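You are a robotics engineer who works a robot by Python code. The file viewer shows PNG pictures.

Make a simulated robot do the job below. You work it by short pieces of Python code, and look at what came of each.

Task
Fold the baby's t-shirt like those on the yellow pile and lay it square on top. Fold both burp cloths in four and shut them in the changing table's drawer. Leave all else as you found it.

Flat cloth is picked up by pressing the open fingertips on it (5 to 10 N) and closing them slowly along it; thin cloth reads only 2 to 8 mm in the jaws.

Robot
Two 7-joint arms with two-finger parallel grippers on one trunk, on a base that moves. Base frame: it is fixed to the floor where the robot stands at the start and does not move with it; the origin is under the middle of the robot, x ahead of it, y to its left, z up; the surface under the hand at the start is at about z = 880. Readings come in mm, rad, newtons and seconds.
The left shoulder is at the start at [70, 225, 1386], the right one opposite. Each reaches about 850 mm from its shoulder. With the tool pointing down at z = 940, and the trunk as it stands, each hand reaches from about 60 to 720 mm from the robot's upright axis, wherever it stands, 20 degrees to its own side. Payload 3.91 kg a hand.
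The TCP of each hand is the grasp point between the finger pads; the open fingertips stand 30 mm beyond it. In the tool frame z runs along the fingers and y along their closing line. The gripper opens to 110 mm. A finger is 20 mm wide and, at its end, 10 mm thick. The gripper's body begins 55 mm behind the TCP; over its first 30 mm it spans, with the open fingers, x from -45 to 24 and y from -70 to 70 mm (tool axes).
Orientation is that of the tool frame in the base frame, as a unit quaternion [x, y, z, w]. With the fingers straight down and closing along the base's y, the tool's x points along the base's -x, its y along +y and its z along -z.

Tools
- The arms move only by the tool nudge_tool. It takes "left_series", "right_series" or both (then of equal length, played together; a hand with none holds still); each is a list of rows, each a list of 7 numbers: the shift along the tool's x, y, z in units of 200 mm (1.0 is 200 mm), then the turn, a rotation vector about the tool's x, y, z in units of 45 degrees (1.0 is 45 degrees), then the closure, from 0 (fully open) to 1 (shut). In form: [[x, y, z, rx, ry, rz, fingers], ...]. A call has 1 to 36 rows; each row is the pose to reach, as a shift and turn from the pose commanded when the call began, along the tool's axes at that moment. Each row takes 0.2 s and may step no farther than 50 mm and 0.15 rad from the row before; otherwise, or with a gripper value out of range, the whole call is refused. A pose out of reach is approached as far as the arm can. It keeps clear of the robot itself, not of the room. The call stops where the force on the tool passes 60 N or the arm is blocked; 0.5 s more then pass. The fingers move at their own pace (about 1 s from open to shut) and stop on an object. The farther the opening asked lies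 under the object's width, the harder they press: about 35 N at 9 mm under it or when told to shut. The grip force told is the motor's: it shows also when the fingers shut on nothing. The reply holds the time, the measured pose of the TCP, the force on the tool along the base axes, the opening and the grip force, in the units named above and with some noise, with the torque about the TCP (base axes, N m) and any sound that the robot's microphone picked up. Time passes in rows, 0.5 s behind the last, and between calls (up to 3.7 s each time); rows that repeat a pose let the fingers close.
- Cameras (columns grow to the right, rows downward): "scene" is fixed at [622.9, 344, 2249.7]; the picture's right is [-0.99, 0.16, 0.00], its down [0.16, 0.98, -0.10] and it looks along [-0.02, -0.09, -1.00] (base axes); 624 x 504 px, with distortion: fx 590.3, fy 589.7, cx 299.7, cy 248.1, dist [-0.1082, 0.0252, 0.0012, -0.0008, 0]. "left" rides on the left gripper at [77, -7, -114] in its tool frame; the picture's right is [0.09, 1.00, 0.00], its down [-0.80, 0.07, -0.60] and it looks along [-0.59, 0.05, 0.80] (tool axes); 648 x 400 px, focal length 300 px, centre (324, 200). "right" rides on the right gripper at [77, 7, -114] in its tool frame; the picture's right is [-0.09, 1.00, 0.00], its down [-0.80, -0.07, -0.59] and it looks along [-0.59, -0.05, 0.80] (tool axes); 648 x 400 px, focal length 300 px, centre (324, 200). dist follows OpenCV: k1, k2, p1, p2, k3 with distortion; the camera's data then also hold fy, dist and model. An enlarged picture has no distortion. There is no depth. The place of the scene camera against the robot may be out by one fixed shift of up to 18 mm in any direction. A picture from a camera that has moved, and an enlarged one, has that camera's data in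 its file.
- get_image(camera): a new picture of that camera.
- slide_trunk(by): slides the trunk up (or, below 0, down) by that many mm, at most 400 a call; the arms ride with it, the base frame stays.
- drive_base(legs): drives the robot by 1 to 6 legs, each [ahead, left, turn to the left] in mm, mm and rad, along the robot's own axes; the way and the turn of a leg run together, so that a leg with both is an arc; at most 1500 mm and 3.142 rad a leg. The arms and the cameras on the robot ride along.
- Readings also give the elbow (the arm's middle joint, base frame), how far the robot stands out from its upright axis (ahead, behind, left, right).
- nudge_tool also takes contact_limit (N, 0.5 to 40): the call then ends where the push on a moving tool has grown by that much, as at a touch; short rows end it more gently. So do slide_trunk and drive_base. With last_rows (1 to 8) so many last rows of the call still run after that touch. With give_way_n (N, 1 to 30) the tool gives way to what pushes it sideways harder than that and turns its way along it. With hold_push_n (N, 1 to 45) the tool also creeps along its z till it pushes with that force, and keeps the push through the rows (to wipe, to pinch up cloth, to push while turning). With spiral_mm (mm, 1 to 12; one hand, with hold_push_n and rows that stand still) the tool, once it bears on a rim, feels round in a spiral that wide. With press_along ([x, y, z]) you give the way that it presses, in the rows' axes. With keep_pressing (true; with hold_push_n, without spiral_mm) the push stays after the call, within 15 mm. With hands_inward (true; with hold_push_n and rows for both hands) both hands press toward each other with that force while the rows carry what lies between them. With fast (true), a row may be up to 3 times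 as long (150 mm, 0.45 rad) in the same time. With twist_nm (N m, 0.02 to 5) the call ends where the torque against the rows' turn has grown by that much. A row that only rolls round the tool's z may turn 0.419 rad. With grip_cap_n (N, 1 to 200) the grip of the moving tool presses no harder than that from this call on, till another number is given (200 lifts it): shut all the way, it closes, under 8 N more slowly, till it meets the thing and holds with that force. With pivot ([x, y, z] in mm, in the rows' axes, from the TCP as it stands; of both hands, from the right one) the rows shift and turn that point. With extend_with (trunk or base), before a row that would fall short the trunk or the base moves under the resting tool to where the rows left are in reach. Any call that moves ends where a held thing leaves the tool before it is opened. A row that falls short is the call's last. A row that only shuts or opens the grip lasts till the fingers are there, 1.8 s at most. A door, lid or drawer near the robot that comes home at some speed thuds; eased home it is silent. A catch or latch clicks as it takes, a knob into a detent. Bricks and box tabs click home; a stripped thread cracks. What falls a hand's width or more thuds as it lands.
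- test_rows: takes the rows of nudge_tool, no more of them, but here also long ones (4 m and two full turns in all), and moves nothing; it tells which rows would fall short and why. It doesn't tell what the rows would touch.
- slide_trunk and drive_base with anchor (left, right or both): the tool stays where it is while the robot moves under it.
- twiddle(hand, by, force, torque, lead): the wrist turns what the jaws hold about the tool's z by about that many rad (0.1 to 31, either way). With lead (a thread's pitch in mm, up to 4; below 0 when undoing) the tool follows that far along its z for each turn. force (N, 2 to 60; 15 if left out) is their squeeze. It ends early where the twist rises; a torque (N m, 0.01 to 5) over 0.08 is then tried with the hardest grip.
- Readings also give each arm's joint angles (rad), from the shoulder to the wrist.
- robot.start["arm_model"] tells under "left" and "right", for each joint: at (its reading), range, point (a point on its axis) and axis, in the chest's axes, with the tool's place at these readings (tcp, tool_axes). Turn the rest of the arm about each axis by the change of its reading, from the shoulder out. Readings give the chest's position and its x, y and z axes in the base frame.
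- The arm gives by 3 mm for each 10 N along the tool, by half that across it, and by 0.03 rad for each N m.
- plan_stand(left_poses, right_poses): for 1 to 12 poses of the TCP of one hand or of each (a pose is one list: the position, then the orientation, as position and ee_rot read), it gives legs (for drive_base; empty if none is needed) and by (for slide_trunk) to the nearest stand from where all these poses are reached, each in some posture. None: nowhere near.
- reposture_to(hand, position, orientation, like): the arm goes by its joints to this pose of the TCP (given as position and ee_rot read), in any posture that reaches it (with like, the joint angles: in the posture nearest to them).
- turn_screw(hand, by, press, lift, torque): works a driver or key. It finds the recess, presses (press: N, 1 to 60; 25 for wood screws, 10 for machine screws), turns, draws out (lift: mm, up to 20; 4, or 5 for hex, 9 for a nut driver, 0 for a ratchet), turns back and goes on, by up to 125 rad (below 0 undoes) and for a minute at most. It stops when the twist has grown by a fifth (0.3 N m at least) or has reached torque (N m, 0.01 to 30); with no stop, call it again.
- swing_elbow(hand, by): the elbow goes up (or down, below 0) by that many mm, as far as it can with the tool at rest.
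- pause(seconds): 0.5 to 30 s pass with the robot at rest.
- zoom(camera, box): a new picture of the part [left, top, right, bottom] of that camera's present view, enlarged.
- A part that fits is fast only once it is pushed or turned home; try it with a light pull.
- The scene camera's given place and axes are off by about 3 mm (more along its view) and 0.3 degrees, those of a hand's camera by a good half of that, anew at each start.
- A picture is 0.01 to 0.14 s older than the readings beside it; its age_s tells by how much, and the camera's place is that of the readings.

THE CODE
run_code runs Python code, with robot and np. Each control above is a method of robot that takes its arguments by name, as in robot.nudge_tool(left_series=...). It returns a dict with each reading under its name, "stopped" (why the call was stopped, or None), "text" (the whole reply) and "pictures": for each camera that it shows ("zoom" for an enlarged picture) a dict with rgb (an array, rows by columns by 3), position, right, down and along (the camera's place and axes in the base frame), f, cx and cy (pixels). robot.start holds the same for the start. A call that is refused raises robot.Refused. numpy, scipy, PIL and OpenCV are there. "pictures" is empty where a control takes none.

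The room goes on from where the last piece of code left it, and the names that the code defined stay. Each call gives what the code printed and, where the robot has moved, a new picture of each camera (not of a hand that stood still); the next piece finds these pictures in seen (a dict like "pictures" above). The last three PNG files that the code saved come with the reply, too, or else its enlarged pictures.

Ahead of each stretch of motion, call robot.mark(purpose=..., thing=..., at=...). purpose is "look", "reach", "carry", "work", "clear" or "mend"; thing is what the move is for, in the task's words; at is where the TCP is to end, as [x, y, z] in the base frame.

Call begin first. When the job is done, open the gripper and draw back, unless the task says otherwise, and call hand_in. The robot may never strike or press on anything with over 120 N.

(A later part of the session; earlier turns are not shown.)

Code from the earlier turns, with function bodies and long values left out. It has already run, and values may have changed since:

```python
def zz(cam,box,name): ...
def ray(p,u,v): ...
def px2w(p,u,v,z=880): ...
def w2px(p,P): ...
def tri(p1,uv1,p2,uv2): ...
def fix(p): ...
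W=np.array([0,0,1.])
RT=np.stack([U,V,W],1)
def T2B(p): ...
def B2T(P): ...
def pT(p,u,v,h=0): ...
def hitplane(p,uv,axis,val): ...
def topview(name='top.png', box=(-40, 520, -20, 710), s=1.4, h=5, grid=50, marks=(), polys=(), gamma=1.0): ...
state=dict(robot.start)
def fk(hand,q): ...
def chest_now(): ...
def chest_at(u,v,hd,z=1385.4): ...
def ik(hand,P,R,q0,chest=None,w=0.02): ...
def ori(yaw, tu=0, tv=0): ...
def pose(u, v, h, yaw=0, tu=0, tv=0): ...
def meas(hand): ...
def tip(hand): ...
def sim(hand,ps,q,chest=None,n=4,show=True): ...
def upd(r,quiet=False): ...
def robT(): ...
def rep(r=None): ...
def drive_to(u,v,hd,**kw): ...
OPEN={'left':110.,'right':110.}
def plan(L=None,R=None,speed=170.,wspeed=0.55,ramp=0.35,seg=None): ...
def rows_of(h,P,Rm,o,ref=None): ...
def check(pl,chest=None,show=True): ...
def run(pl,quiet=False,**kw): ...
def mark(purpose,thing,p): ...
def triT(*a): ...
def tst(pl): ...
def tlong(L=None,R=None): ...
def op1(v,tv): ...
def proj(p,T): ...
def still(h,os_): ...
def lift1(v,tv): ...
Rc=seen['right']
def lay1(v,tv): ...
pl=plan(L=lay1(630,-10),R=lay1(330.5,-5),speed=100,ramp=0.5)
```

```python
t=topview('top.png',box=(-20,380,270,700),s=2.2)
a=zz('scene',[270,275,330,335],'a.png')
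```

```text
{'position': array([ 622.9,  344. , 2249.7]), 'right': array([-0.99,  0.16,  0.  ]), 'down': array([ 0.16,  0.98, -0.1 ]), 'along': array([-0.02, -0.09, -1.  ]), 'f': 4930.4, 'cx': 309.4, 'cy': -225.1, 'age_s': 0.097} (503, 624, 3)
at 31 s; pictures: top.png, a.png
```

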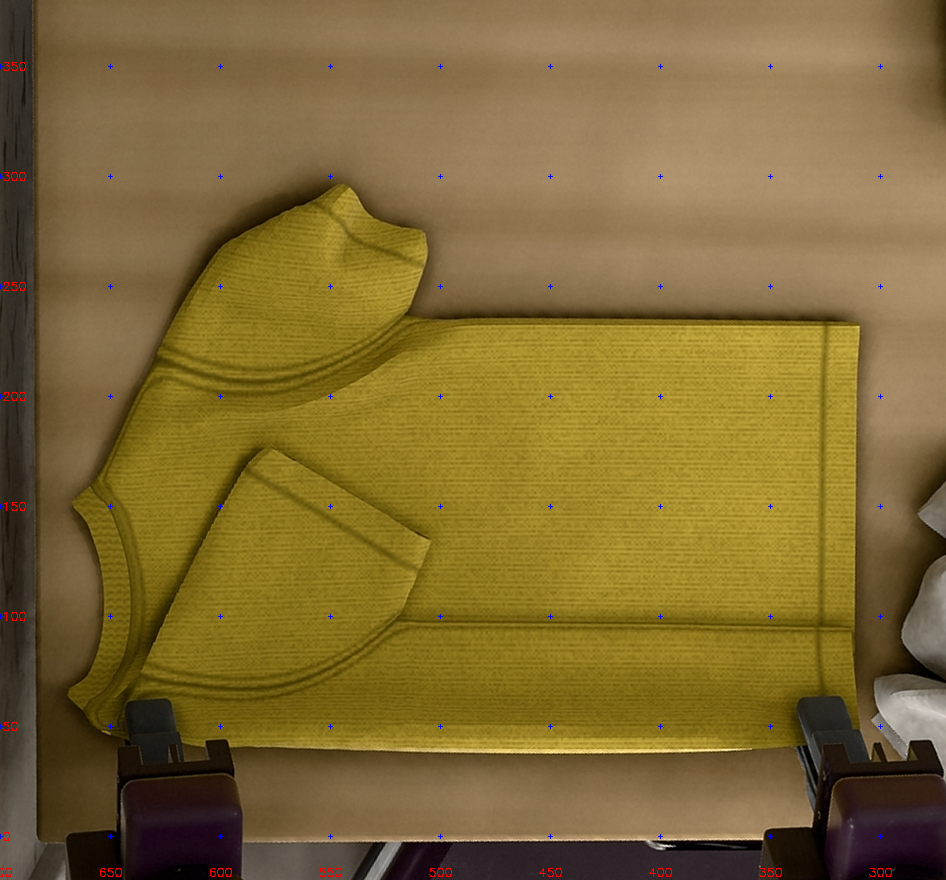

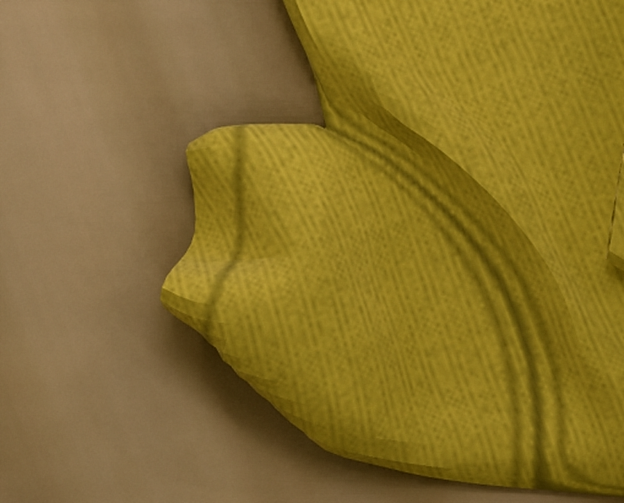

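```python
def rel1(v,tv): return [(47,v,17,90,-30,tv,0),(44,v,18,90,-30,tv,26),(28,v,45,90,-28,tv,30),(45,v-8,100,90,-25,tv,34)]
pl=plan(L=rel1(630,-10),R=rel1(330.8,-5),speed=110,seg=[.3,.7,.4,None],ramp=0.25)
print(tst(pl))
mark('clear',"baby's t-shirt",(45,323,100,90,-25,-5))
r=run(pl)
t=topview('top.png',box=(-20,380,270,700),s=2.2)
```

```text
every row is in reach
  > left joints allow a turn about the tool's z of: [5.934, 0.0]
  > right joints allow a turn about the tool's z of: [3.84, -3.665]
left tip [ 45.2 622.1 100.2] yaw 92 tu -25 tv -11 open 33.6 grip 0.1 F [ 1.5 -1.1  0. ] elb [-378.  475.  280.] q [-0.76 -0.16  0.53  2.46 -0.69 -1.14  1.86]
right tip [ 45.3 324.   99.3] yaw 91 tu -25 tv -5 open 33.7 grip 0.1 F [-0.2 -0.6 -0.2] elb [-118.  -38.  233.] q [ 0.25  0.39 -1.24  2.14 -0.34 -1.64  0.04]
t 34.7 robot [-257.6  282.5   -0.9] chest z 1385.1
at 35 s; pictures: scene, right, left, top.png
```

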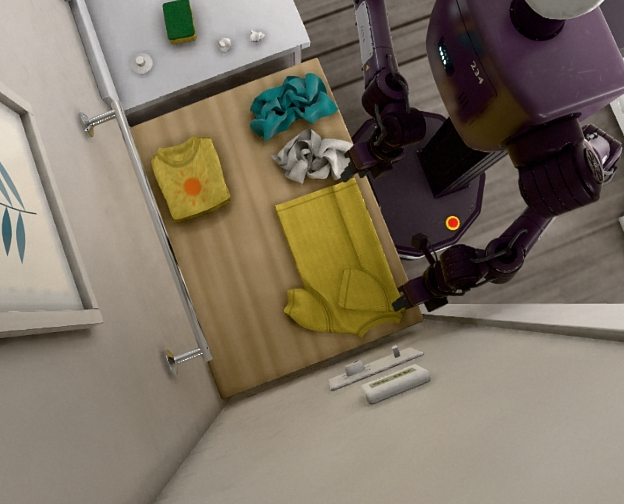

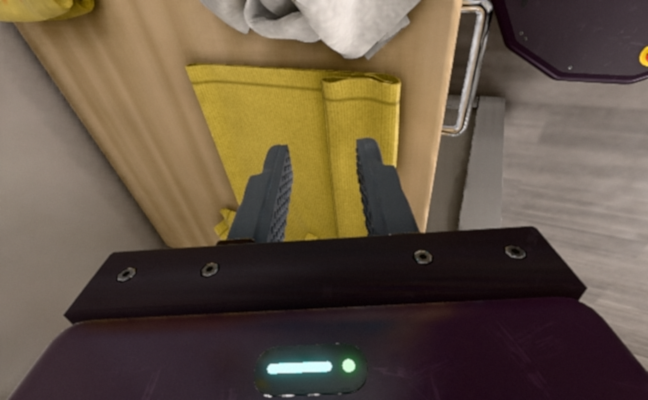

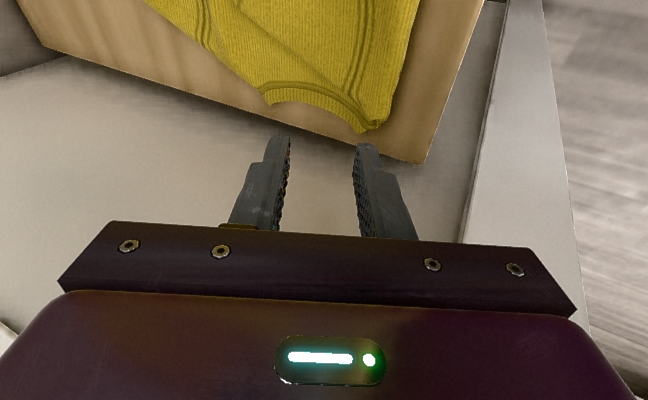

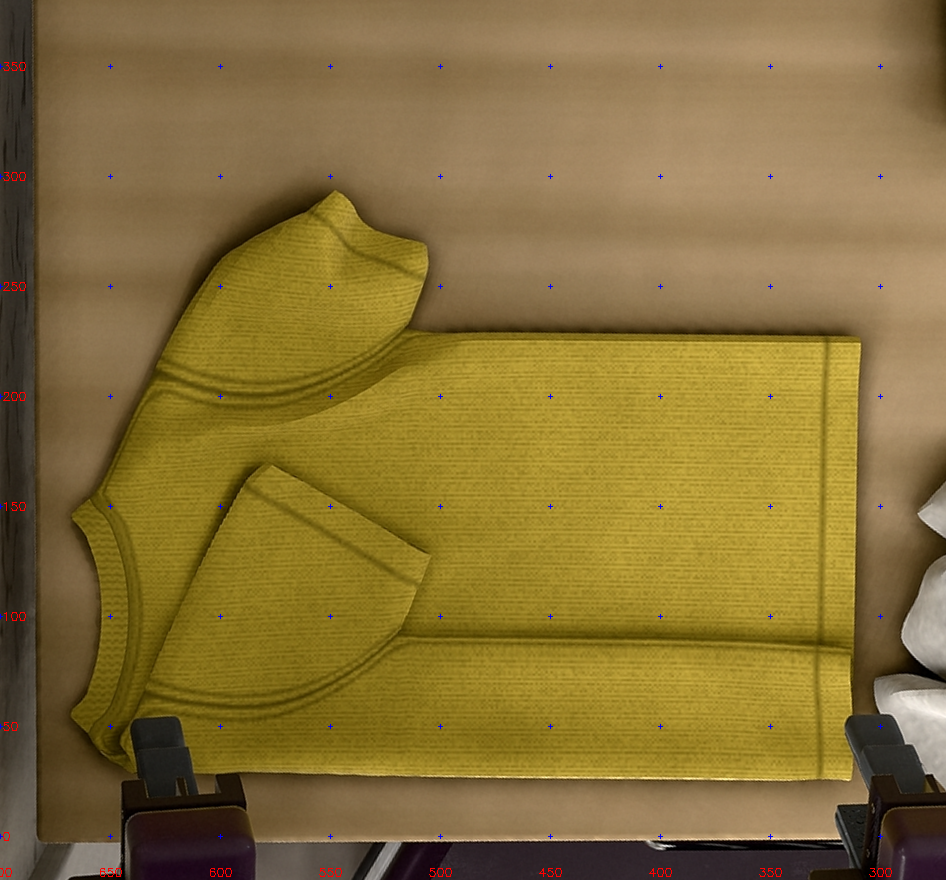

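```python
Rc=seen['right'];Lc=seen['left']
print('hem far corner',pT(Rc,186,66,6),'fold A',pT(Rc,402,82,8),'flap edge',pT(Rc,322,80,12))
Lg=(272,548);Rg=(203,328)
L_in=[(150,585,85,90,-15,-5,42),(258,552,58,90,-2,0,50),(*Lg,35,90,0,0,50)]
R_in=[(125,326,72,90,-14,-3,32),(193,328,40,90,-2,0,30),(*Rg,16,90,0,0,30)]
L_f=[(*Lg,4,90,0,0,0),(238,548,62,90,-12,0,0),(185,548,84,90,-26,0,0),(135,548,66,90,-40,0,0),(105,548,32,90,-50,0,0),(60,548,90,90,-45,0,26)]
R_f=[(*Rg,4,90,0,0,0),(200,328,18,90,-12,0,0),(192,328,27,90,-26,0,0),(184,328,28,90,-40,0,0),(180,328,24,90,-50,0,0),(120,328,90,90,-45,0,26)]
print(tlong(L=L_in+L_f,R=R_in+R_f))
pl=plan(L=L_in,R=R_in); check(pl);
```

```text
hem far corner [230.44 312.34   6.  ] fold A [ 25.32 317.17   8.  ] flap edge [ 85.28 316.95  12.  ]
left hand would fall short: row 1, 2 (row 1: the arm would meet the robot's body; short by 77.0 mm and 0.14 rad; another posture of the arm reaches the last pose; with extend_with the robot looks for a place from which the rows are in reach)
right hand would fall short: row 2, 3, 4 (row 2: the arm would meet the robot's body; short by 9.0 mm and 0.017 rad; another posture of the arm reaches the last pose; with extend_with the robot looks for a place from which the rows are in reach)
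left 10 rows; model err [0. 0.] max v elbow/j5/wrist [510. 601. 583.] end elbow [-77. 510. 227.] q [ 0.3  -0.01  0.24  1.41 -0.54 -1.72  1.89]
right 10 rows; model err [0. 0.] max v elbow/j5/wrist [126. 268. 328.] end elbow [-90. 126. 233.] q [ 0.3  -0.2  -0.5   1.27 -0.41 -1.64 -0.64]
left hand would fall short: row 3, 4, 5, 6, 7, 8, 9, 10 (row 3: the arm would meet the robot's body; short by 26.0 mm and 0.052 rad; another posture of the arm reaches the last pose; with extend_with the robot looks for a place from which the rows are in reach)
right hand would fall short: row 8, 9, 10 (row 8: the arm would meet the robot's body; short by 17.0 mm and 0.052 rad; another posture of the arm reaches the last pose; with extend_with the robot looks for a place from which the rows are in reach)
at 35 s; pictures: scene
```

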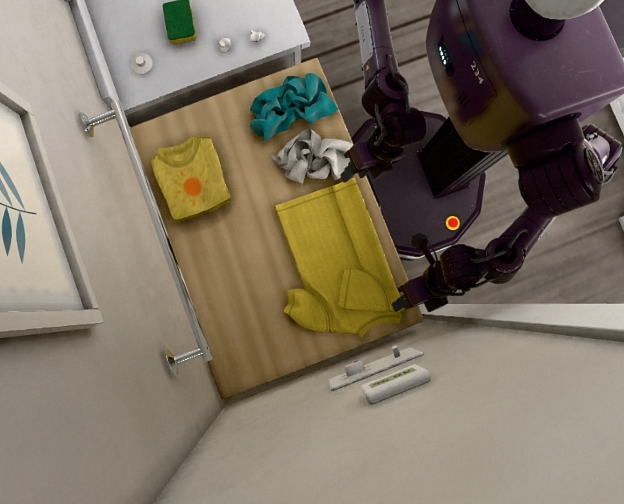

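```python
def short(t): 
    return ' | '.join(x.split('; another')[0].split('; the last')[0].split('; with ext')[0] for x in t.split('\n'))
for tv in (0,-6,-12):
  for tu in (-25,-18):
    R_in=[(125,326,60,90,tu,tv,32),(185,328,35,90,tu/2,tv,30),(*Rg,14,90,0,tv,30)]
    print('R',tv,tu,short(tst(plan(R=R_in))))
for tv in (0,-10,8):
  for tu in (-30,-22):
   for vm in (620,590):
    L_in=[(150,vm,75,90,tu,tv,42),(245,560,52,90,tu/2,tv,50),(*Lg,33,90,0,tv,50)]
    print('L',tv,tu,vm,short(tst(plan(L=L_in))))
```

```text
R 0 -25 every row is in reach
R 0 -18 right hand would fall short: row 7, 8 (row 7: the arm would meet the robot's body; short by 12.0 mm and 0.052 rad
R -6 -25 every row is in reach
R -6 -18 every row is in reach
R -12 -25 every row is in reach
R -12 -18 every row is in reach
L 0 -30 620 every row is in reach
L 0 -30 590 every row is in reach
L 0 -22 620 left hand would fall short: row 4, 5, 6, 7, 8, 9, 10, 11 (row 4: the arm would meet the robot's body; short by 30.0 mm and 0.052 rad
L 0 -22 590 left hand would fall short: row 5, 6, 7, 8, 9, 10 (row 5: joint 5, 7 at its end (1 is at the shoulder); short by 12.0 mm and 0.017 rad
L -10 -30 620 every row is in reach
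L -10 -30 590 every row is in reach
L -10 -22 620 every row is in reach
L -10 -22 590 every row is in reach
L 8 -30 620 left hand would fall short: row 8, 9, 10, 11 (row 8: joint 5, 7 at its end (1 is at the shoulder); short by 22.0 mm and 0.087 rad
L 8 -30 590 left hand would fall short: row 8, 9, 10, 11 (row 8: joint 5, 7 at its end (1 is at the shoulder); short by 21.0 mm and 0.087 rad
L 8 -22 620 left hand would fall short: row 6, 7, 8, 9, 10, 11 (row 6: joint 5, 7 at its end (1 is at the shoulder); short by 23.0 mm and 0.035 rad
L 8 -22 590 left hand would fall short: row 5, 6, 7, 8, 9, 10 (row 5: joint 5, 7 at its end (1 is at the shoulder); short by 12.0 mm and 0.035 rad
at 35 s; pictures: scene
```

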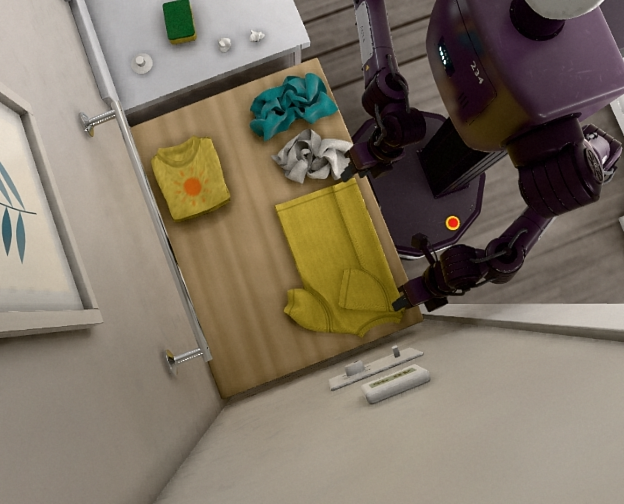

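```python
tv=-8
L_in=[(150,595,78,90,-27,tv,42),(248,558,54,90,-13,tv,50),(*Lg,33,90,0,tv,50)]
R_in=[(125,326,62,90,-22,tv,32),(187,327,36,90,-10,tv,30),(*Rg,15,90,0,tv,30)]
L_f=[(*Lg,4,90,0,tv,0),(238,548,62,90,-14,tv,0),(185,548,84,90,-30,tv,0),(135,548,66,90,-42,tv,0),(105,548,32,90,-50,tv,0),(60,548,90,90,-45,tv,26)]
R_f=[(*Rg,4,90,0,tv,0),(200,328,18,90,-14,tv,0),(192,328,27,90,-30,tv,0),(184,328,28,90,-42,tv,0),(180,328,24,90,-50,tv,0),(120,328,90,90,-45,tv,26)]
t1=tlong(L=L_in+L_f,R=R_in+R_f);print(short(t1))
pl=plan(L=L_in,R=R_in); t2=tst(pl);print(t2)
if t2.startswith('every'):
    mark('reach',"baby's t-shirt",(*Rg,4,90,0,tv))
    r=run(pl)
```

```text
every row is in reach
every row is in reach
  > left joints allow a turn about the tool's z of: [1.745, -2.443]
  > right joints allow a turn about the tool's z of: [2.793, -4.538]
left tip [271.3 547.4  32.1] yaw 90 tu 0 tv -8 open 50.5 grip 0.1 F [ 0.7 -1.7  0.3] elb [-89. 536. 225.] q [ 0.26  0.1   0.01  1.45 -0.31 -1.71  1.86]
right tip [203.3 328.4  15. ] yaw 90 tu 0 tv -8 open 30.8 grip 0.0 F [-0.2 -0.2 -1.1] elb [ 80.  38. 386.] q [ 1.15  0.12 -1.65  1.2  -1.17 -0.27  0.99]
t 39.6 robot [-257.6  282.5   -0.9] chest z 1386.7
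at 40 s; pictures: scene, right, left
```

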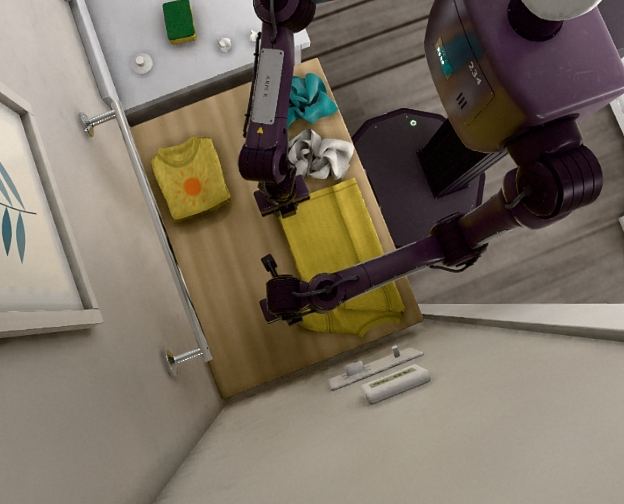

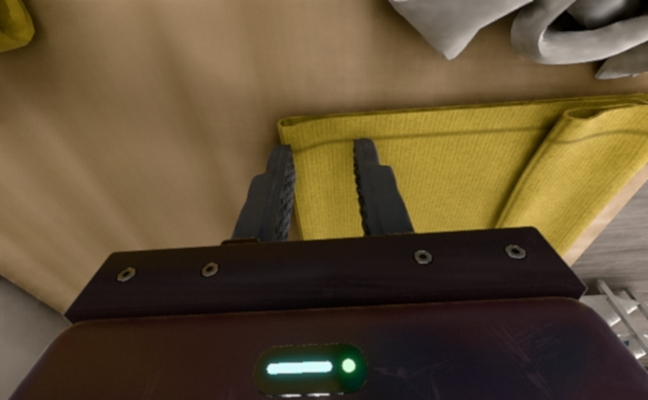

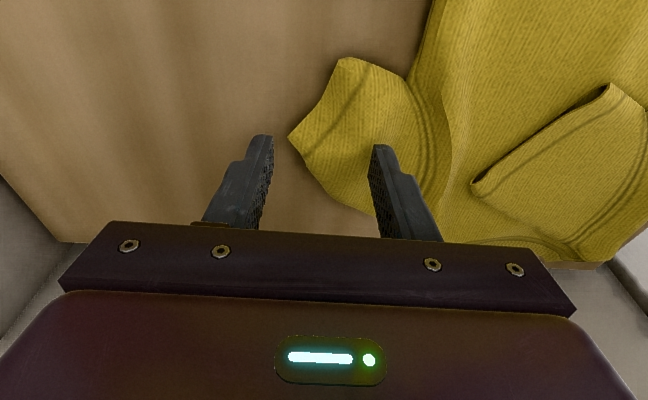

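```python
Rc=seen['right'];Lc=seen['left']
print('hem corner',pT(Rc,276,120,5),'side',pT(Rc,298,230,5),'flapA',pT(Rc,563,114,12))
S=fix(seen['scene'])
def tri_top(uv_top,cam,uv,h0=5):
    # a point read off the top view (u,v) against a hand picture
    q=w2px(S,T2B([*uv_top,h0]))[0]; return triT(S,q,cam,uv)
print('cuff bend',tri_top((293,547),Lc,(287,137)))
print('cuff low corner',tri_top((267,507),Lc,(339,58)))
print('sleeveA tip',tri_top((169,578),Lc,(470,186)))
a=zz('left',[230,30,480,230],'a.png')
```

```text
hem corner [226.95 310.06   5.  ] side [228.65 399.59   5.  ] flapA [ 83.26 316.41  12.  ]
cuff bend (array([292.5, 547. ,  14.1]), np.float64(0.4))
cuff low corner (array([266.7, 506.7,  -2.5]), np.float64(0.7))
sleeveA tip (array([168.9, 577.6,   9.9]), np.float64(0.9))
{'position': array([ 660. ,  268.7, 1041.8]), 'right': array([-0.96, -0.28, -0.01]), 'down': array([-0.21,  0.69,  0.7 ]), 'along': array([-0.19,  0.67, -0.72]), 'f': 599.4, 'cx': 262.0, 'cy': 340.0, 'age_s': 0.099} (400, 648, 3)
at 40 s; pictures: a.png
```

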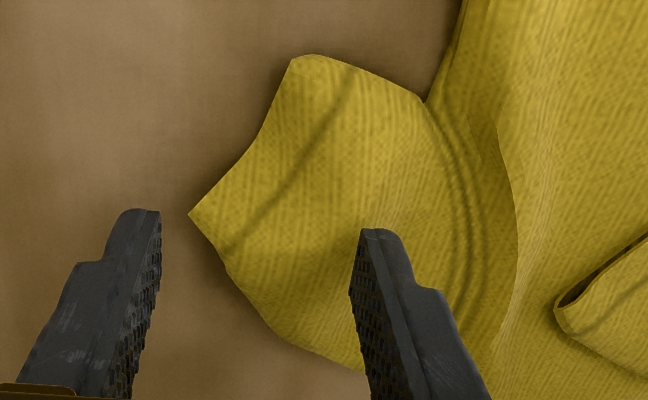

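```python
def pinch_rows(h,w0,dT=(0,0,0),nmove=3,nwait=5,nclose=None,dclose=(0,0,0),wend=0):
    P0,R0_=meas(h); d=R0_.T@(RT@np.array(dT,float))/200; dc=R0_.T@(RT@np.array(dclose,float))/200
    nclose=nclose or max(4,int(round(w0/5.5)))
    rows=[]
    for i in range(nmove): rows.append([*(d*(i+1)/nmove),0,0,0,1-w0/110])
    for i in range(nwait): rows.append([*d,0,0,0,1-w0/110])
    for i in range(nclose): rows.append([*(d+dc*(i+1)/nclose),0,0,0,1-(w0+(wend-w0)*(i+1)/nclose)/110])
    rows+= [rows[-1]]*1
    return [[float(x) for x in r] for r in rows]
mark('work',"baby's t-shirt",(*Rg,4,90,0,tv))
r=upd(robot.nudge_tool(left_series=pinch_rows('left',50,(0,0,-15),nclose=8),right_series=pinch_rows('right',30,(2,-1,0),nclose=8),hold_push_n=8))
OPEN['left']=OPEN['right']=0.
a=zz('right',[200,70,450,230],'a.png');b=zz('left',[200,50,480,230],'b.png')
```

```text
> left joints allow a turn about the tool's z of: [5.934, -2.618]
  > right joints allow a turn about the tool's z of: [2.967, -4.538]
left tip [271.7 549.3   6.4] yaw 90 tu 0 tv -8 open 2.9 grip 35.0 F [-1.9 -0.9  7.6] elb [-87. 543. 227.] q [ 0.26  0.12 -0.02  1.37 -0.29 -1.64  1.87]
right tip [205.5 329.9   4.9] yaw 90 tu -0 tv -8 open 2.2 grip 34.7 F [-0.5 -0.4 10.1] elb [ 78.  44. 381.] q [ 1.14  0.1  -1.66  1.15 -1.14 -0.26  0.96]
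t 50.2 robot [-257.6  282.5   -0.9] chest z 1386.9
{'position': array([ 625.3,   39.8, 1014.1]), 'right': array([-0.99, -0.12,  0.01]), 'down': array([-0.08,  0.71,  0.7 ]), 'along': array([-0.09,  0.7 , -0.71]), 'f': 749.2, 'cx': 321.5, 'cy': 325.0, 'age_s': 0.088} (400, 648, 3)
{'position': array([ 660.3,  269.7, 1015.4]), 'right': array([-0.96, -0.28, -0.01]), 'down': array([-0.21,  0.68,  0.7 ]), 'along': array([-0.19,  0.67, -0.71]), 'f': 666.0, 'cx': 288.4, 'cy': 333.3, 'age_s': 0.106} (400, 648, 3)
at 50 s; pictures: scene, right, left, a.png, b.png
```

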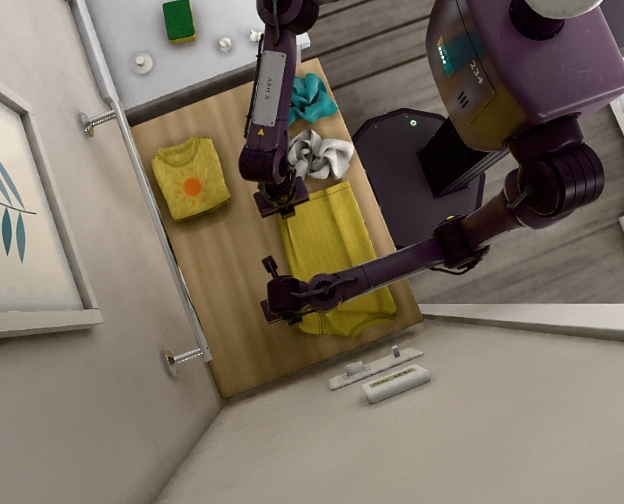

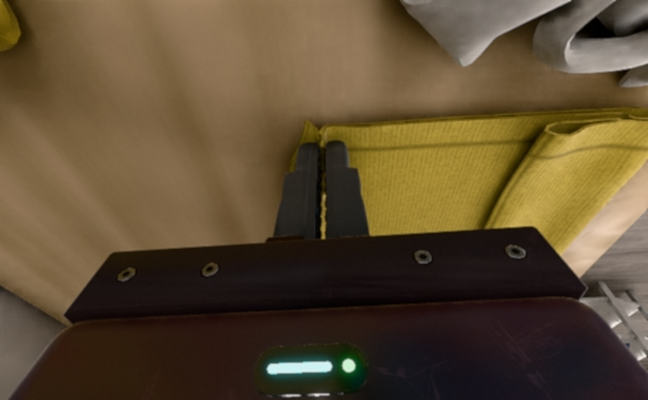

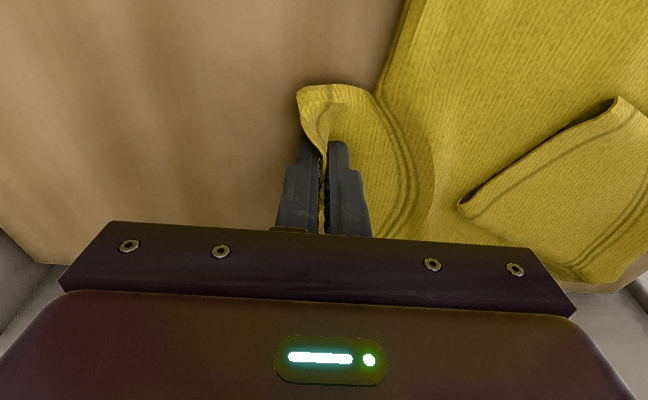

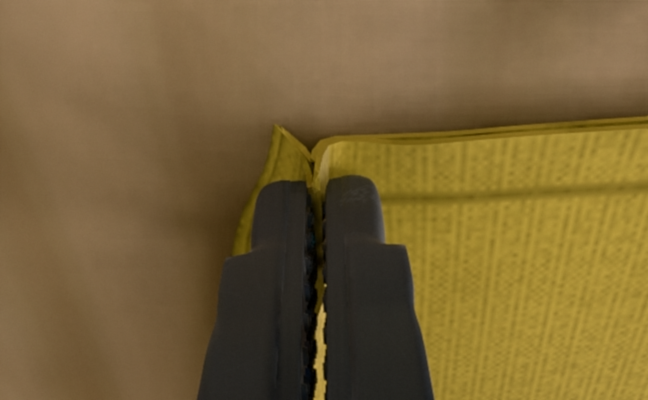

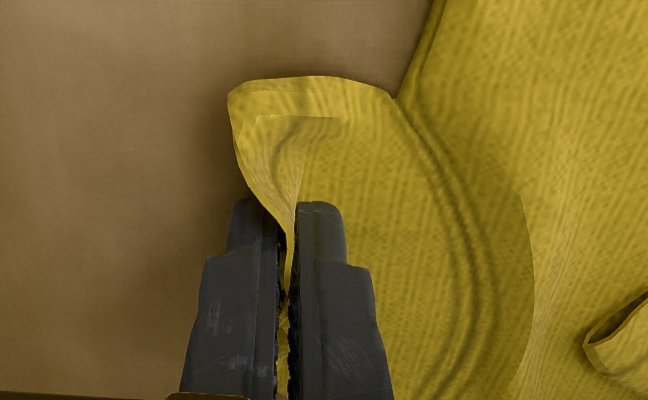

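```python
t=topview('top.png',box=(-20,380,270,700),s=2.2)
```

```text
at 50 s; pictures: top.png
```

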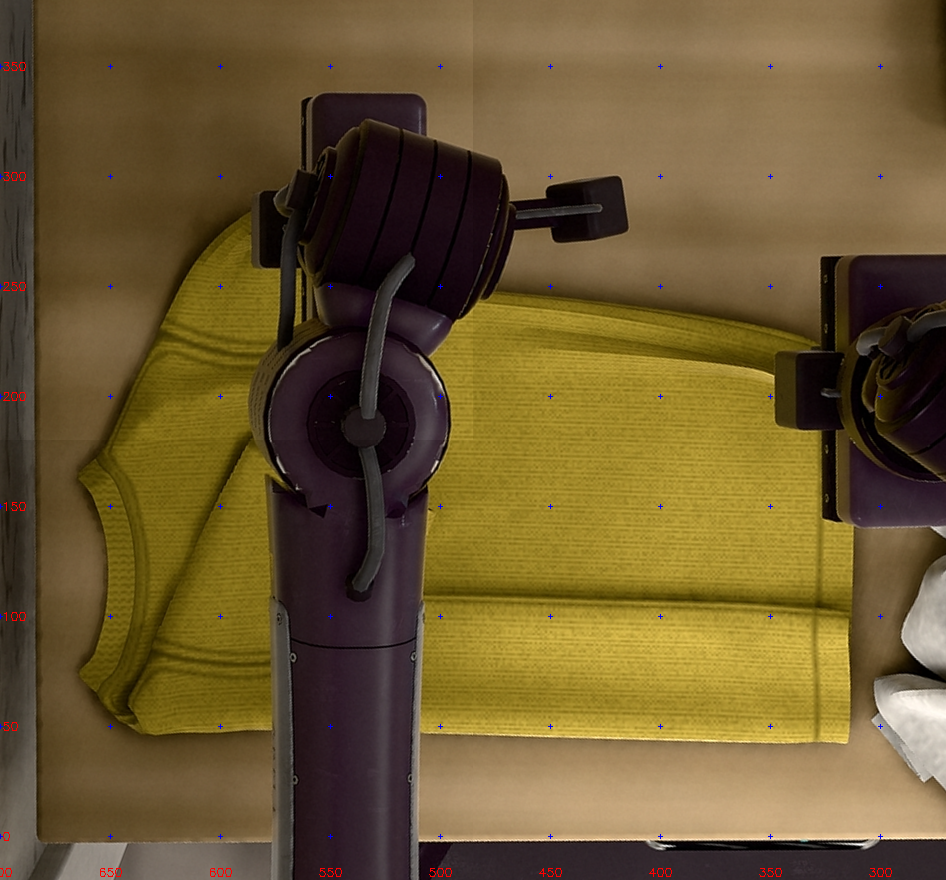

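```python
PRESSED={'left':0.,'right':0.}
def run(pl,quiet=False,**kw):
    n=len(next(iter(pl.values()))[0]); k=int(np.ceil(n/36)); b=np.linspace(0,n,k+1).round().astype(int)
    for i in range(k):
        ser={}
        for h in pl:
            P0,R0_=meas(h); ser[h+'_series']=rows_of(h,*[a[b[i]:b[i+1]] for a in pl[h]],ref=(P0-W*PRESSED[h],R0_))
        r=robot.nudge_tool(**ser,**kw)
        for h in pl: OPEN[h]=float(pl[h][2][b[i+1]-1]); PRESSED[h]=0.
        upd(r,quiet or i<k-1 and not r['stopped'])
        if r['stopped']:
            if quiet: rep(r)
            break
    return r
PRESSED.update(left=4.5,right=5.5)
L_f=[(250,549,52,90,-14,tv,0),(200,549,74,90,-30,tv,0),(152,549,63,90,-42,tv,0),(120,549,33,90,-50,tv,0)]
R_f=[(203,329,16,90,-14,tv,0),(197,329,23,90,-30,tv,0),(189,329,24,90,-42,tv,0),(183,329,21,90,-50,tv,0)]
pl=plan(L=L_f,R=R_f,speed=80,ramp=0.4); r=check(pl)
if r['text'].startswith('every'):
    mark('work',"baby's t-shirt",R_f[-1])
    r=run(pl)
    t=topview('top.png',box=(-20,380,270,700),s=2.2)
```

```text
left 15 rows; model err [0. 0.] max v elbow/j5/wrist [678. 549. 522.] end elbow [-335.  673.  308.] q [-0.73  0.59 -0.35  2.09  0.56 -0.51  1.85]
right 15 rows; model err [0. 0.] max v elbow/j5/wrist [ 42. 277. 302.] end elbow [ 85.  42. 393.] q [ 1.22  0.09 -2.25  1.66 -0.4  -1.25  1.14]
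every row is in reach
  > left joints allow a turn about the tool's z of: [5.236, -1.571]
  > right joints allow a turn about the tool's z of: [4.538, -1.745]
left tip [119.6 549.8  33.5] yaw 93 tu -50 tv -10 open 2.8 grip 35.8 F [ 0.9 -2.5  0.6] elb [-316.  700.  316.] q [-0.69  0.71 -0.44  2.1   0.64 -0.54  1.92]
right tip [183.2 329.   22.1] yaw 93 tu -50 tv -11 open 2.2 grip 35.1 F [0.6 1.3 0.2] elb [ 83.  38. 391.] q [ 1.21  0.11 -2.23  1.68 -0.39 -1.26  1.11]
t 53.5 robot [-257.6  282.5   -0.9] chest z 1385.4
at 54 s; pictures: scene, right, left, top.png
```

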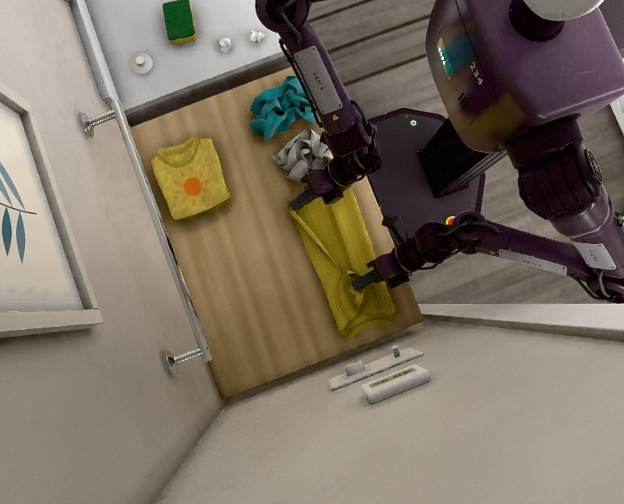

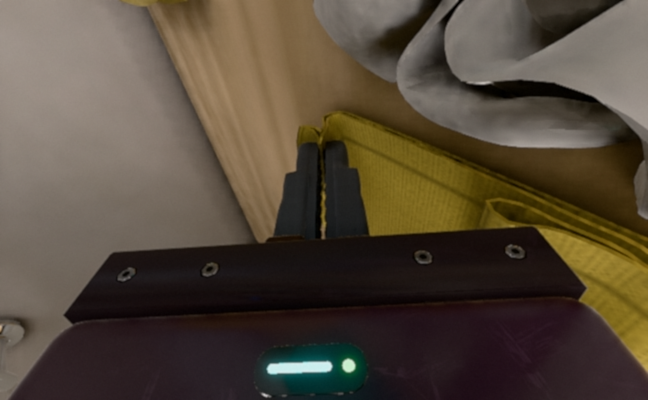

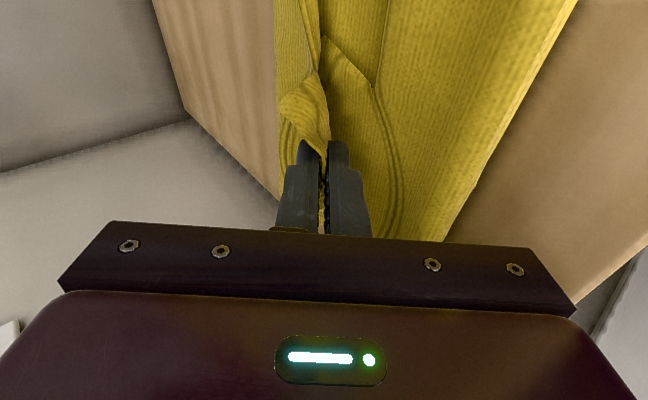

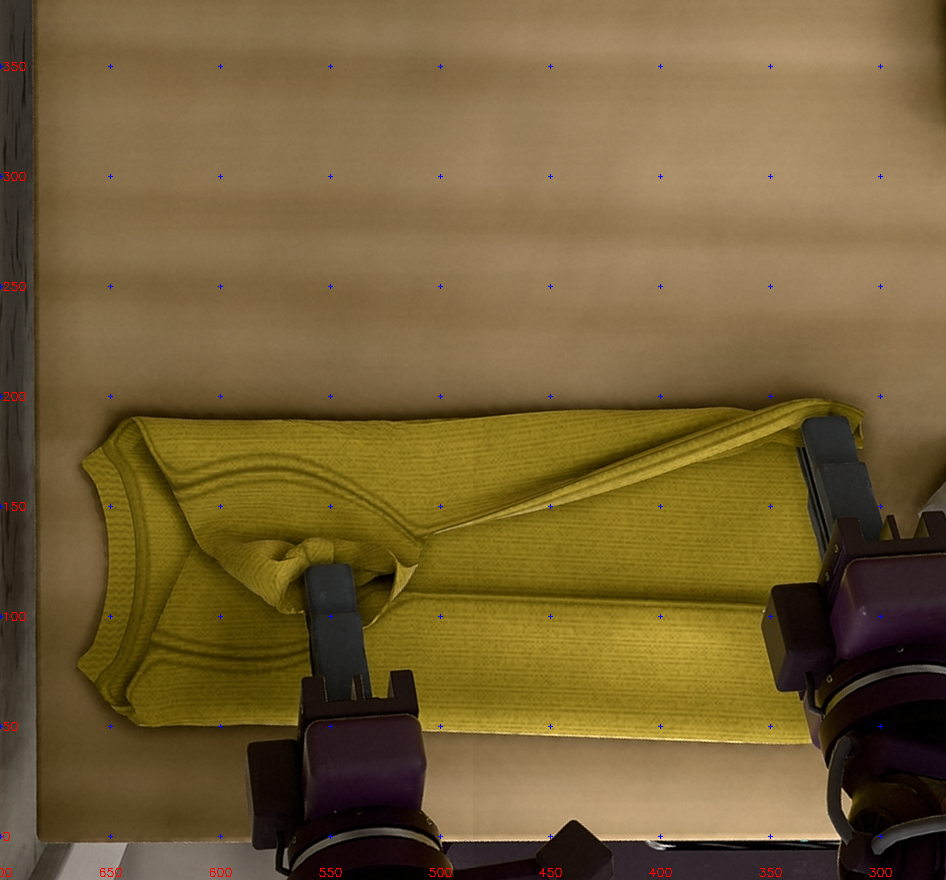

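```python
L_r=[(120,549,32,90,-50,tv,0),(116,549,37,90,-50,tv,26),(72,549,52,90,-48,tv,28),(55,552,105,90,-42,tv,30)]
R_r=[(173,329,21,90,-50,tv,0),(168,329,27,90,-50,tv,24),(132,329,38,90,-48,tv,26),(105,325,95,90,-40,tv,30)]
pl=plan(L=L_r,R=R_r,speed=100,seg=[.3,.7,.5,None],ramp=0.25); r=check(pl)
if r['text'].startswith('every'):
    mark('clear',"baby's t-shirt",R_r[-1])
    r=run(pl)
    t=topview('top.png',box=(-20,380,270,700),s=2.2)
```

```text
left 12 rows; model err [0. 0.] max v elbow/j5/wrist [737. 533. 524.] end elbow [-335.  737.  383.] q [-0.99  0.87 -0.33  2.46  0.77 -0.74  1.84]
right 12 rows; model err [0. 0.] max v elbow/j5/wrist [ 40. 265. 303.] end elbow [ 10. -43. 310.] q [ 0.81  0.4  -1.64  2.04 -0.7  -1.47  0.81]
every row is in reach
  > left joints allow a turn about the tool's z of: [5.061, -1.571]
  > right joints allow a turn about the tool's z of: [4.014, -4.538]
left tip [ 55.3 552.  104.9] yaw 93 tu -42 tv -10 open 29.0 grip 0.1 F [-0.2 -0.6  0.5] elb [-337.  735.  382.] q [-0.99  0.86 -0.34  2.47  0.78 -0.74  1.83]
right tip [105.2 324.9  94.9] yaw 93 tu -40 tv -10 open 31.1 grip 0.1 F [ 1.3  0.7 -0.9] elb [  9. -44. 310.] q [ 0.8   0.4  -1.64  2.04 -0.71 -1.47  0.8 ]
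t 56.5 robot [-257.6  282.5   -0.9] chest z 1385.7
at 56 s; pictures: scene, right, left, top.png
```

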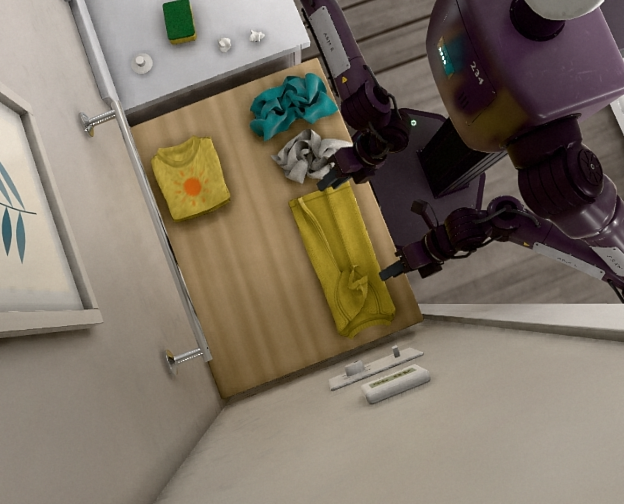

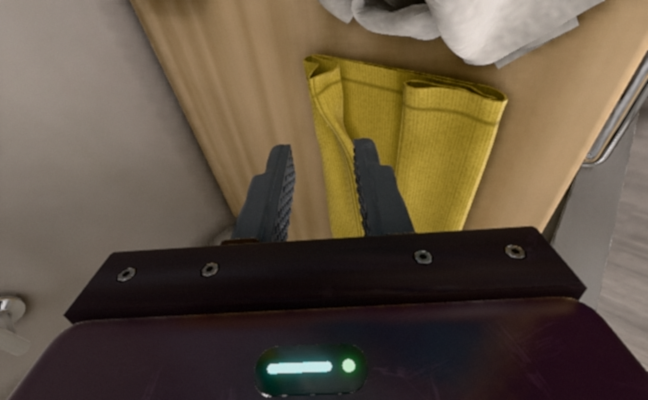

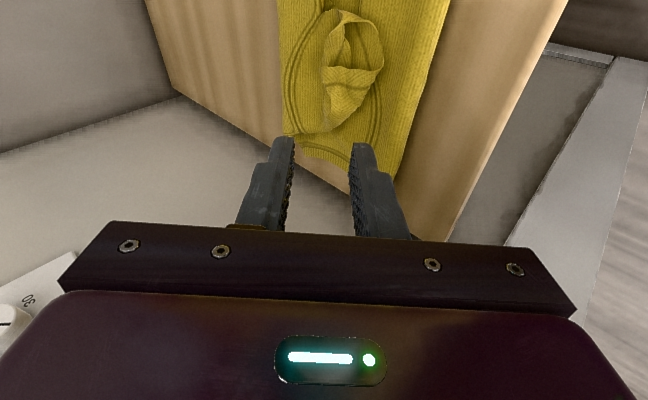

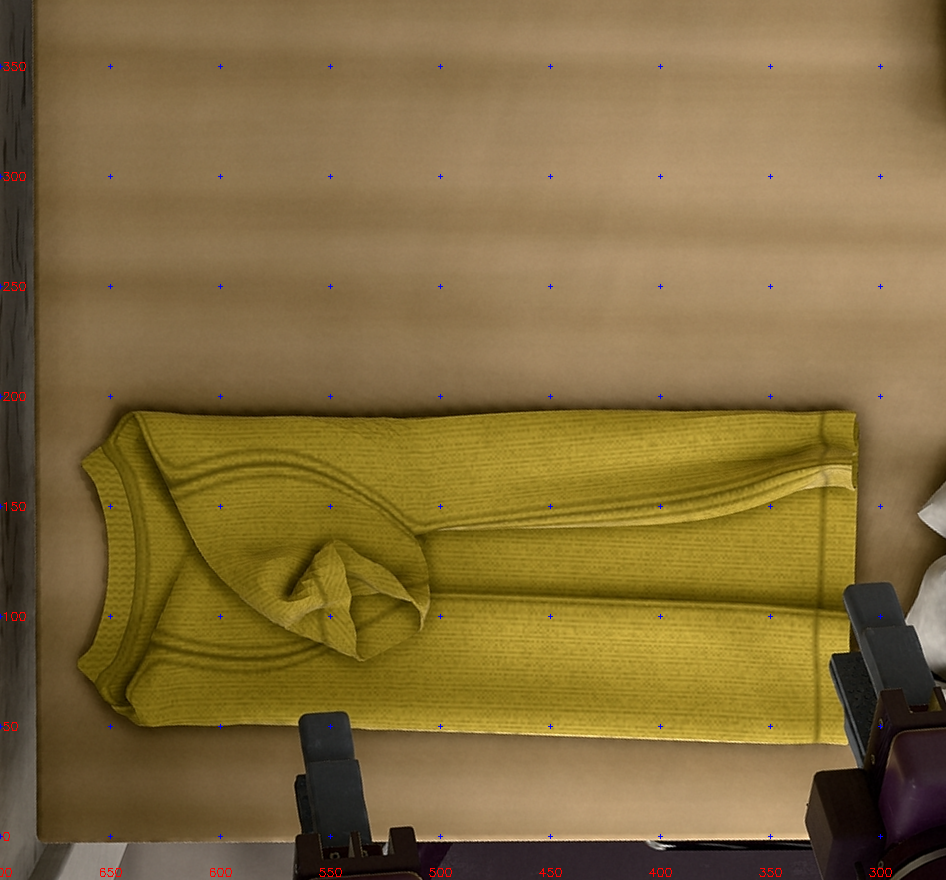

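```python
Rc=seen['right'];Lc=seen['left']
a=zz('right',[285,35,445,135],'a.png');b=zz('left',[265,0,465,140],'b.png')
t=topview('top.png',box=(40,200,480,640),s=5,grid=20)
```

```text
{'position': array([ 442.8,    0.4, 1068. ]), 'right': array([-0.78, -0.03, -0.63]), 'down': array([-0.5 ,  0.63,  0.59]), 'along': array([ 0.38,  0.78, -0.5 ]), 'f': 1198.7, 'cx': 160.0, 'cy': 660.0, 'age_s': 0.108} (400, 648, 3)
{'position': array([ 354.4,  212.4, 1082.5]), 'right': array([-0.72, -0.18, -0.67]), 'down': array([-0.62,  0.61,  0.49]), 'along': array([ 0.32,  0.77, -0.55]), 'f': 856.2, 'cx': 206.9, 'cy': 571.4, 'age_s': 0.093} (400, 648, 3)
at 56 s; pictures: a.png, b.png, top.png
```

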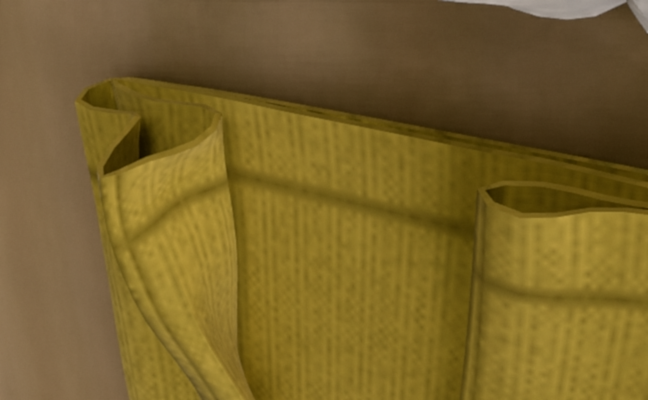

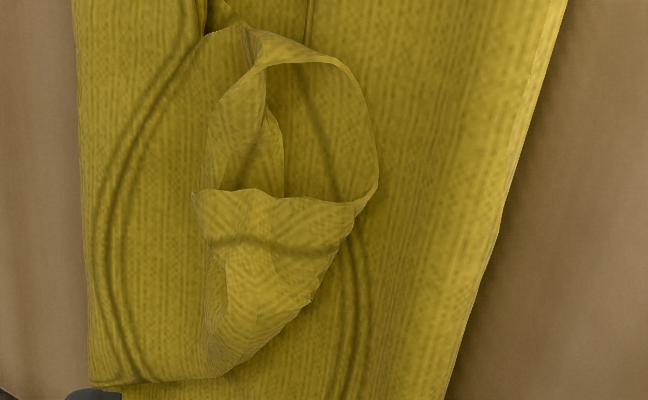

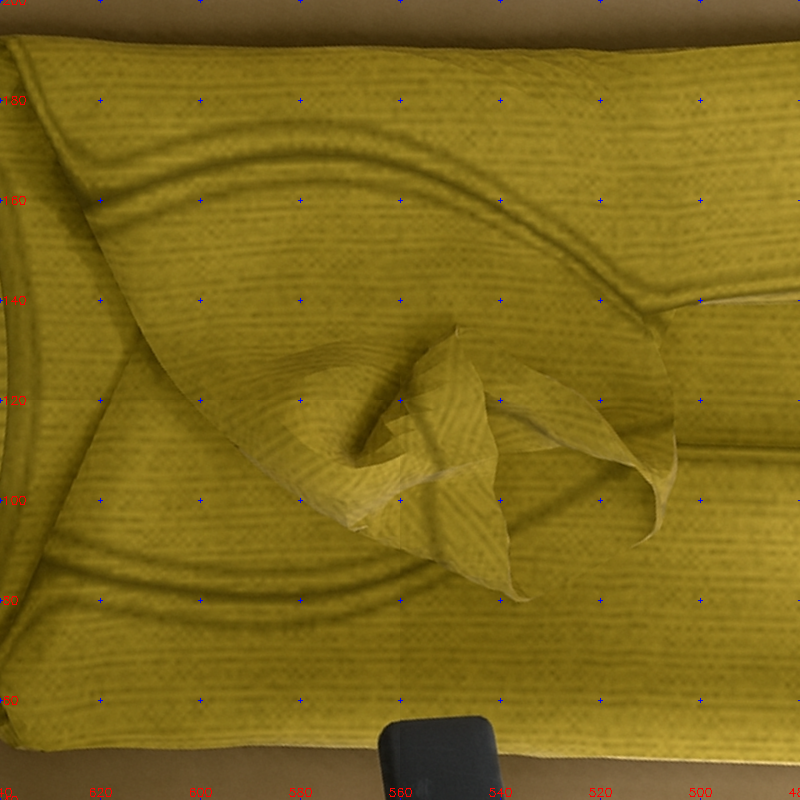

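```python
S=fix(seen['scene'])
for tp,uv in [((80,535),(378,188)),((134,548),(197,191)),((94,569),(310,302)),((91,513),(352,72)),((107,508),(272,64)),((137,510),(205,37))]:
    print(tp,tri_top(tp,b,uv))
for tp,uv in [((169,312),(104,172)),((158,313),(222,113)),((192,311),(78,100)),((102,314),(481,189))]:
    print(tp,tri_top(tp,a,uv))
t=topview('top.png',box=(290,490,60,300),s=3.5,grid=20)
```

```text
(80, 535) (array([ 81.4, 534. ,  11.7]), np.float64(2.4))
(134, 548) (array([135.6, 547.2,  19.3]), np.float64(1.8))
(94, 569) (array([ 95.6, 568.1,  14.4]), np.float64(1.8))
(91, 513) (array([ 92.7, 511.3,  13. ]), np.float64(4.2))
(107, 508) (array([108.9, 508.7,  23.8]), np.float64(0.3))
(137, 510) (array([138. , 509.8,  15.3]), np.float64(1.0))
(169, 312) (array([170.1, 316.9,  30.3]), np.float64(1.5))
(158, 313) (array([158.3, 313.4,   8.1]), np.float64(0.3))
(192, 311) (array([192. , 312.9,  12.3]), np.float64(1.4))
(102, 314) (array([102.4, 315.9,  13.3]), np.float64(1.5))
at 56 s; pictures: top.png
```

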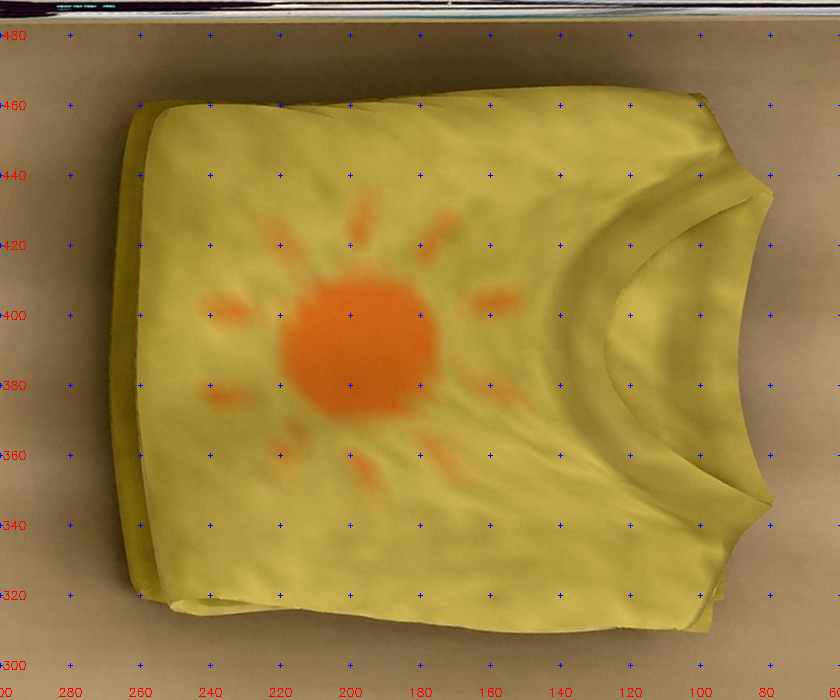

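```python
BOX={'wallL':((-119,687,-900),(520,836,1500)),'wallB':((492,-900,-900),(600,836,1500)),'rail':((420,105,370),(492,580,400)),
     'switch':((95,655,340),(258,690,470)),'hygro':((125,662,540),(220,690,680)),'vanity':((0,-700,-900),(492,-25,40))}
def boxd(p,b): return np.linalg.norm(np.maximum(0,np.maximum(np.array(b[0])-p,p-np.array(b[1]))),axis=-1)
def hand_pts(P,R,o):
    w=max(58,o/2+15)
    loc=[(sx,sy*w,z,0) for sx in(-24,24) for sy in(-1,1) for z in(-55,-115)]+[(-47,sy*17,z,0) for sy in(-1,1) for z in(-58,-110)]+[(82,0,-122,24)]
    return [(B2T(P+R@np.array(l[:3],float)),l[3]) for l in loc]
def check(pl,chest=None,test=True):
    allp={}
    for h,(P,Rm,o) in pl.items():
        q=state[h+'_joint angles']; er=[];best={};tab=1e9;allp[h]=[]
        for i,(p,r,oo) in enumerate(zip(P,Rm,o)):
            q,e,e2,pts=ik(h,p,r,q,chest); er.append((e,e2))
            S_=[(pts[1]+(pts[3]-pts[1])*t,55,'arm') for t in(.5,.75,1)]+[(pts[3]+(pts[4]-pts[3])*t,42,'fore') for t in(.25,.5,.75)]+[(pts[4],52,'j5'),(pts[5],58,'wrist')]+[(a,b,'hand') for a,b in hand_pts(p,r,oo)]
            allp[h].append(S_)
            for x,rad,nm in S_:
                for bn,bx in BOX.items():
                    d=boxd(x,bx)-rad
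                    if d<best.get(bn,(1e9,))[0]: best[bn]=(round(d),nm,i)
                if x[0]>-rad and -rad<x[1]: tab=min(tab,x[2]-rad)
        print(h,len(P),'rows; err',np.max(er,0).round(1),'table %.0f'%tab,{k:v for k,v in best.items() if v[0]<70},'end elbow',pts[3].round(),'q',q)
    for h in('left','right'):
        if h not in allp:
            q=state[h+'_joint angles'];p,r=meas(h);q,e,e2,pts=ik(h,p,r,q,chest)
            allp[h]=[[(pts[3]+(pts[4]-pts[3])*t,42,'fore') for t in(0,.25,.5,.75)]+[(pts[4],52,'j5'),(pts[5],58,'wrist')]+[(a,b,'hand') for a,b in hand_pts(p,r,OPEN[h])]]*len(next(iter(pl.values()))[0])
    print('between arms',min((round(np.linalg.norm(a[0]-b[0])-a[1]-b[1]),a[2],b[2],i) for i,(A,B) in enumerate(zip(allp['left'],allp['right'])) for a in A for b in B))
    if test:
        t=tst(pl); print(short(t)); return t.startswith('every')
L_s=[(110,548,85,45,-38,-4,20),(158,540,45,5,-30,0,16),(152,540,19,0,-28,0,16),(110,540,18,0,-28,0,16),(72,540,16,0,-28,0,16),(70,550,60,0,-25,0,30)]
R_s=[(150,328,80,45,-38,-4,20),(200,330,48,5,-30,0,18),(192,330,19,0,-28,0,18),(162,330,14,0,-28,0,18),(132,330,12,0,-28,0,18),(122,328,40,0,-15,0,30)]
pl=plan(L=L_s,R=R_s,speed=120,seg=[None,None,.4,.7,.6,.5]); check(pl)
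```

```text
left 27 rows; err [0. 0.] table 80 {'wallL': (-42, 'fore', 26), 'switch': (67, 'j5', 14)} end elbow [-195.  802.  442.] q [-0.53  1.37 -0.33  2.34 -0.4  -0.85  1.7 ]
right 27 rows; err [0. 0.] table 76 {} end elbow [-136.   34.  214.] q [ 0.15  0.13 -0.92  1.76 -0.26 -1.59  1.17]
between arms (83, 'hand', 'hand', 0)
every row is in reach
at 56 s; pictures: scene
```

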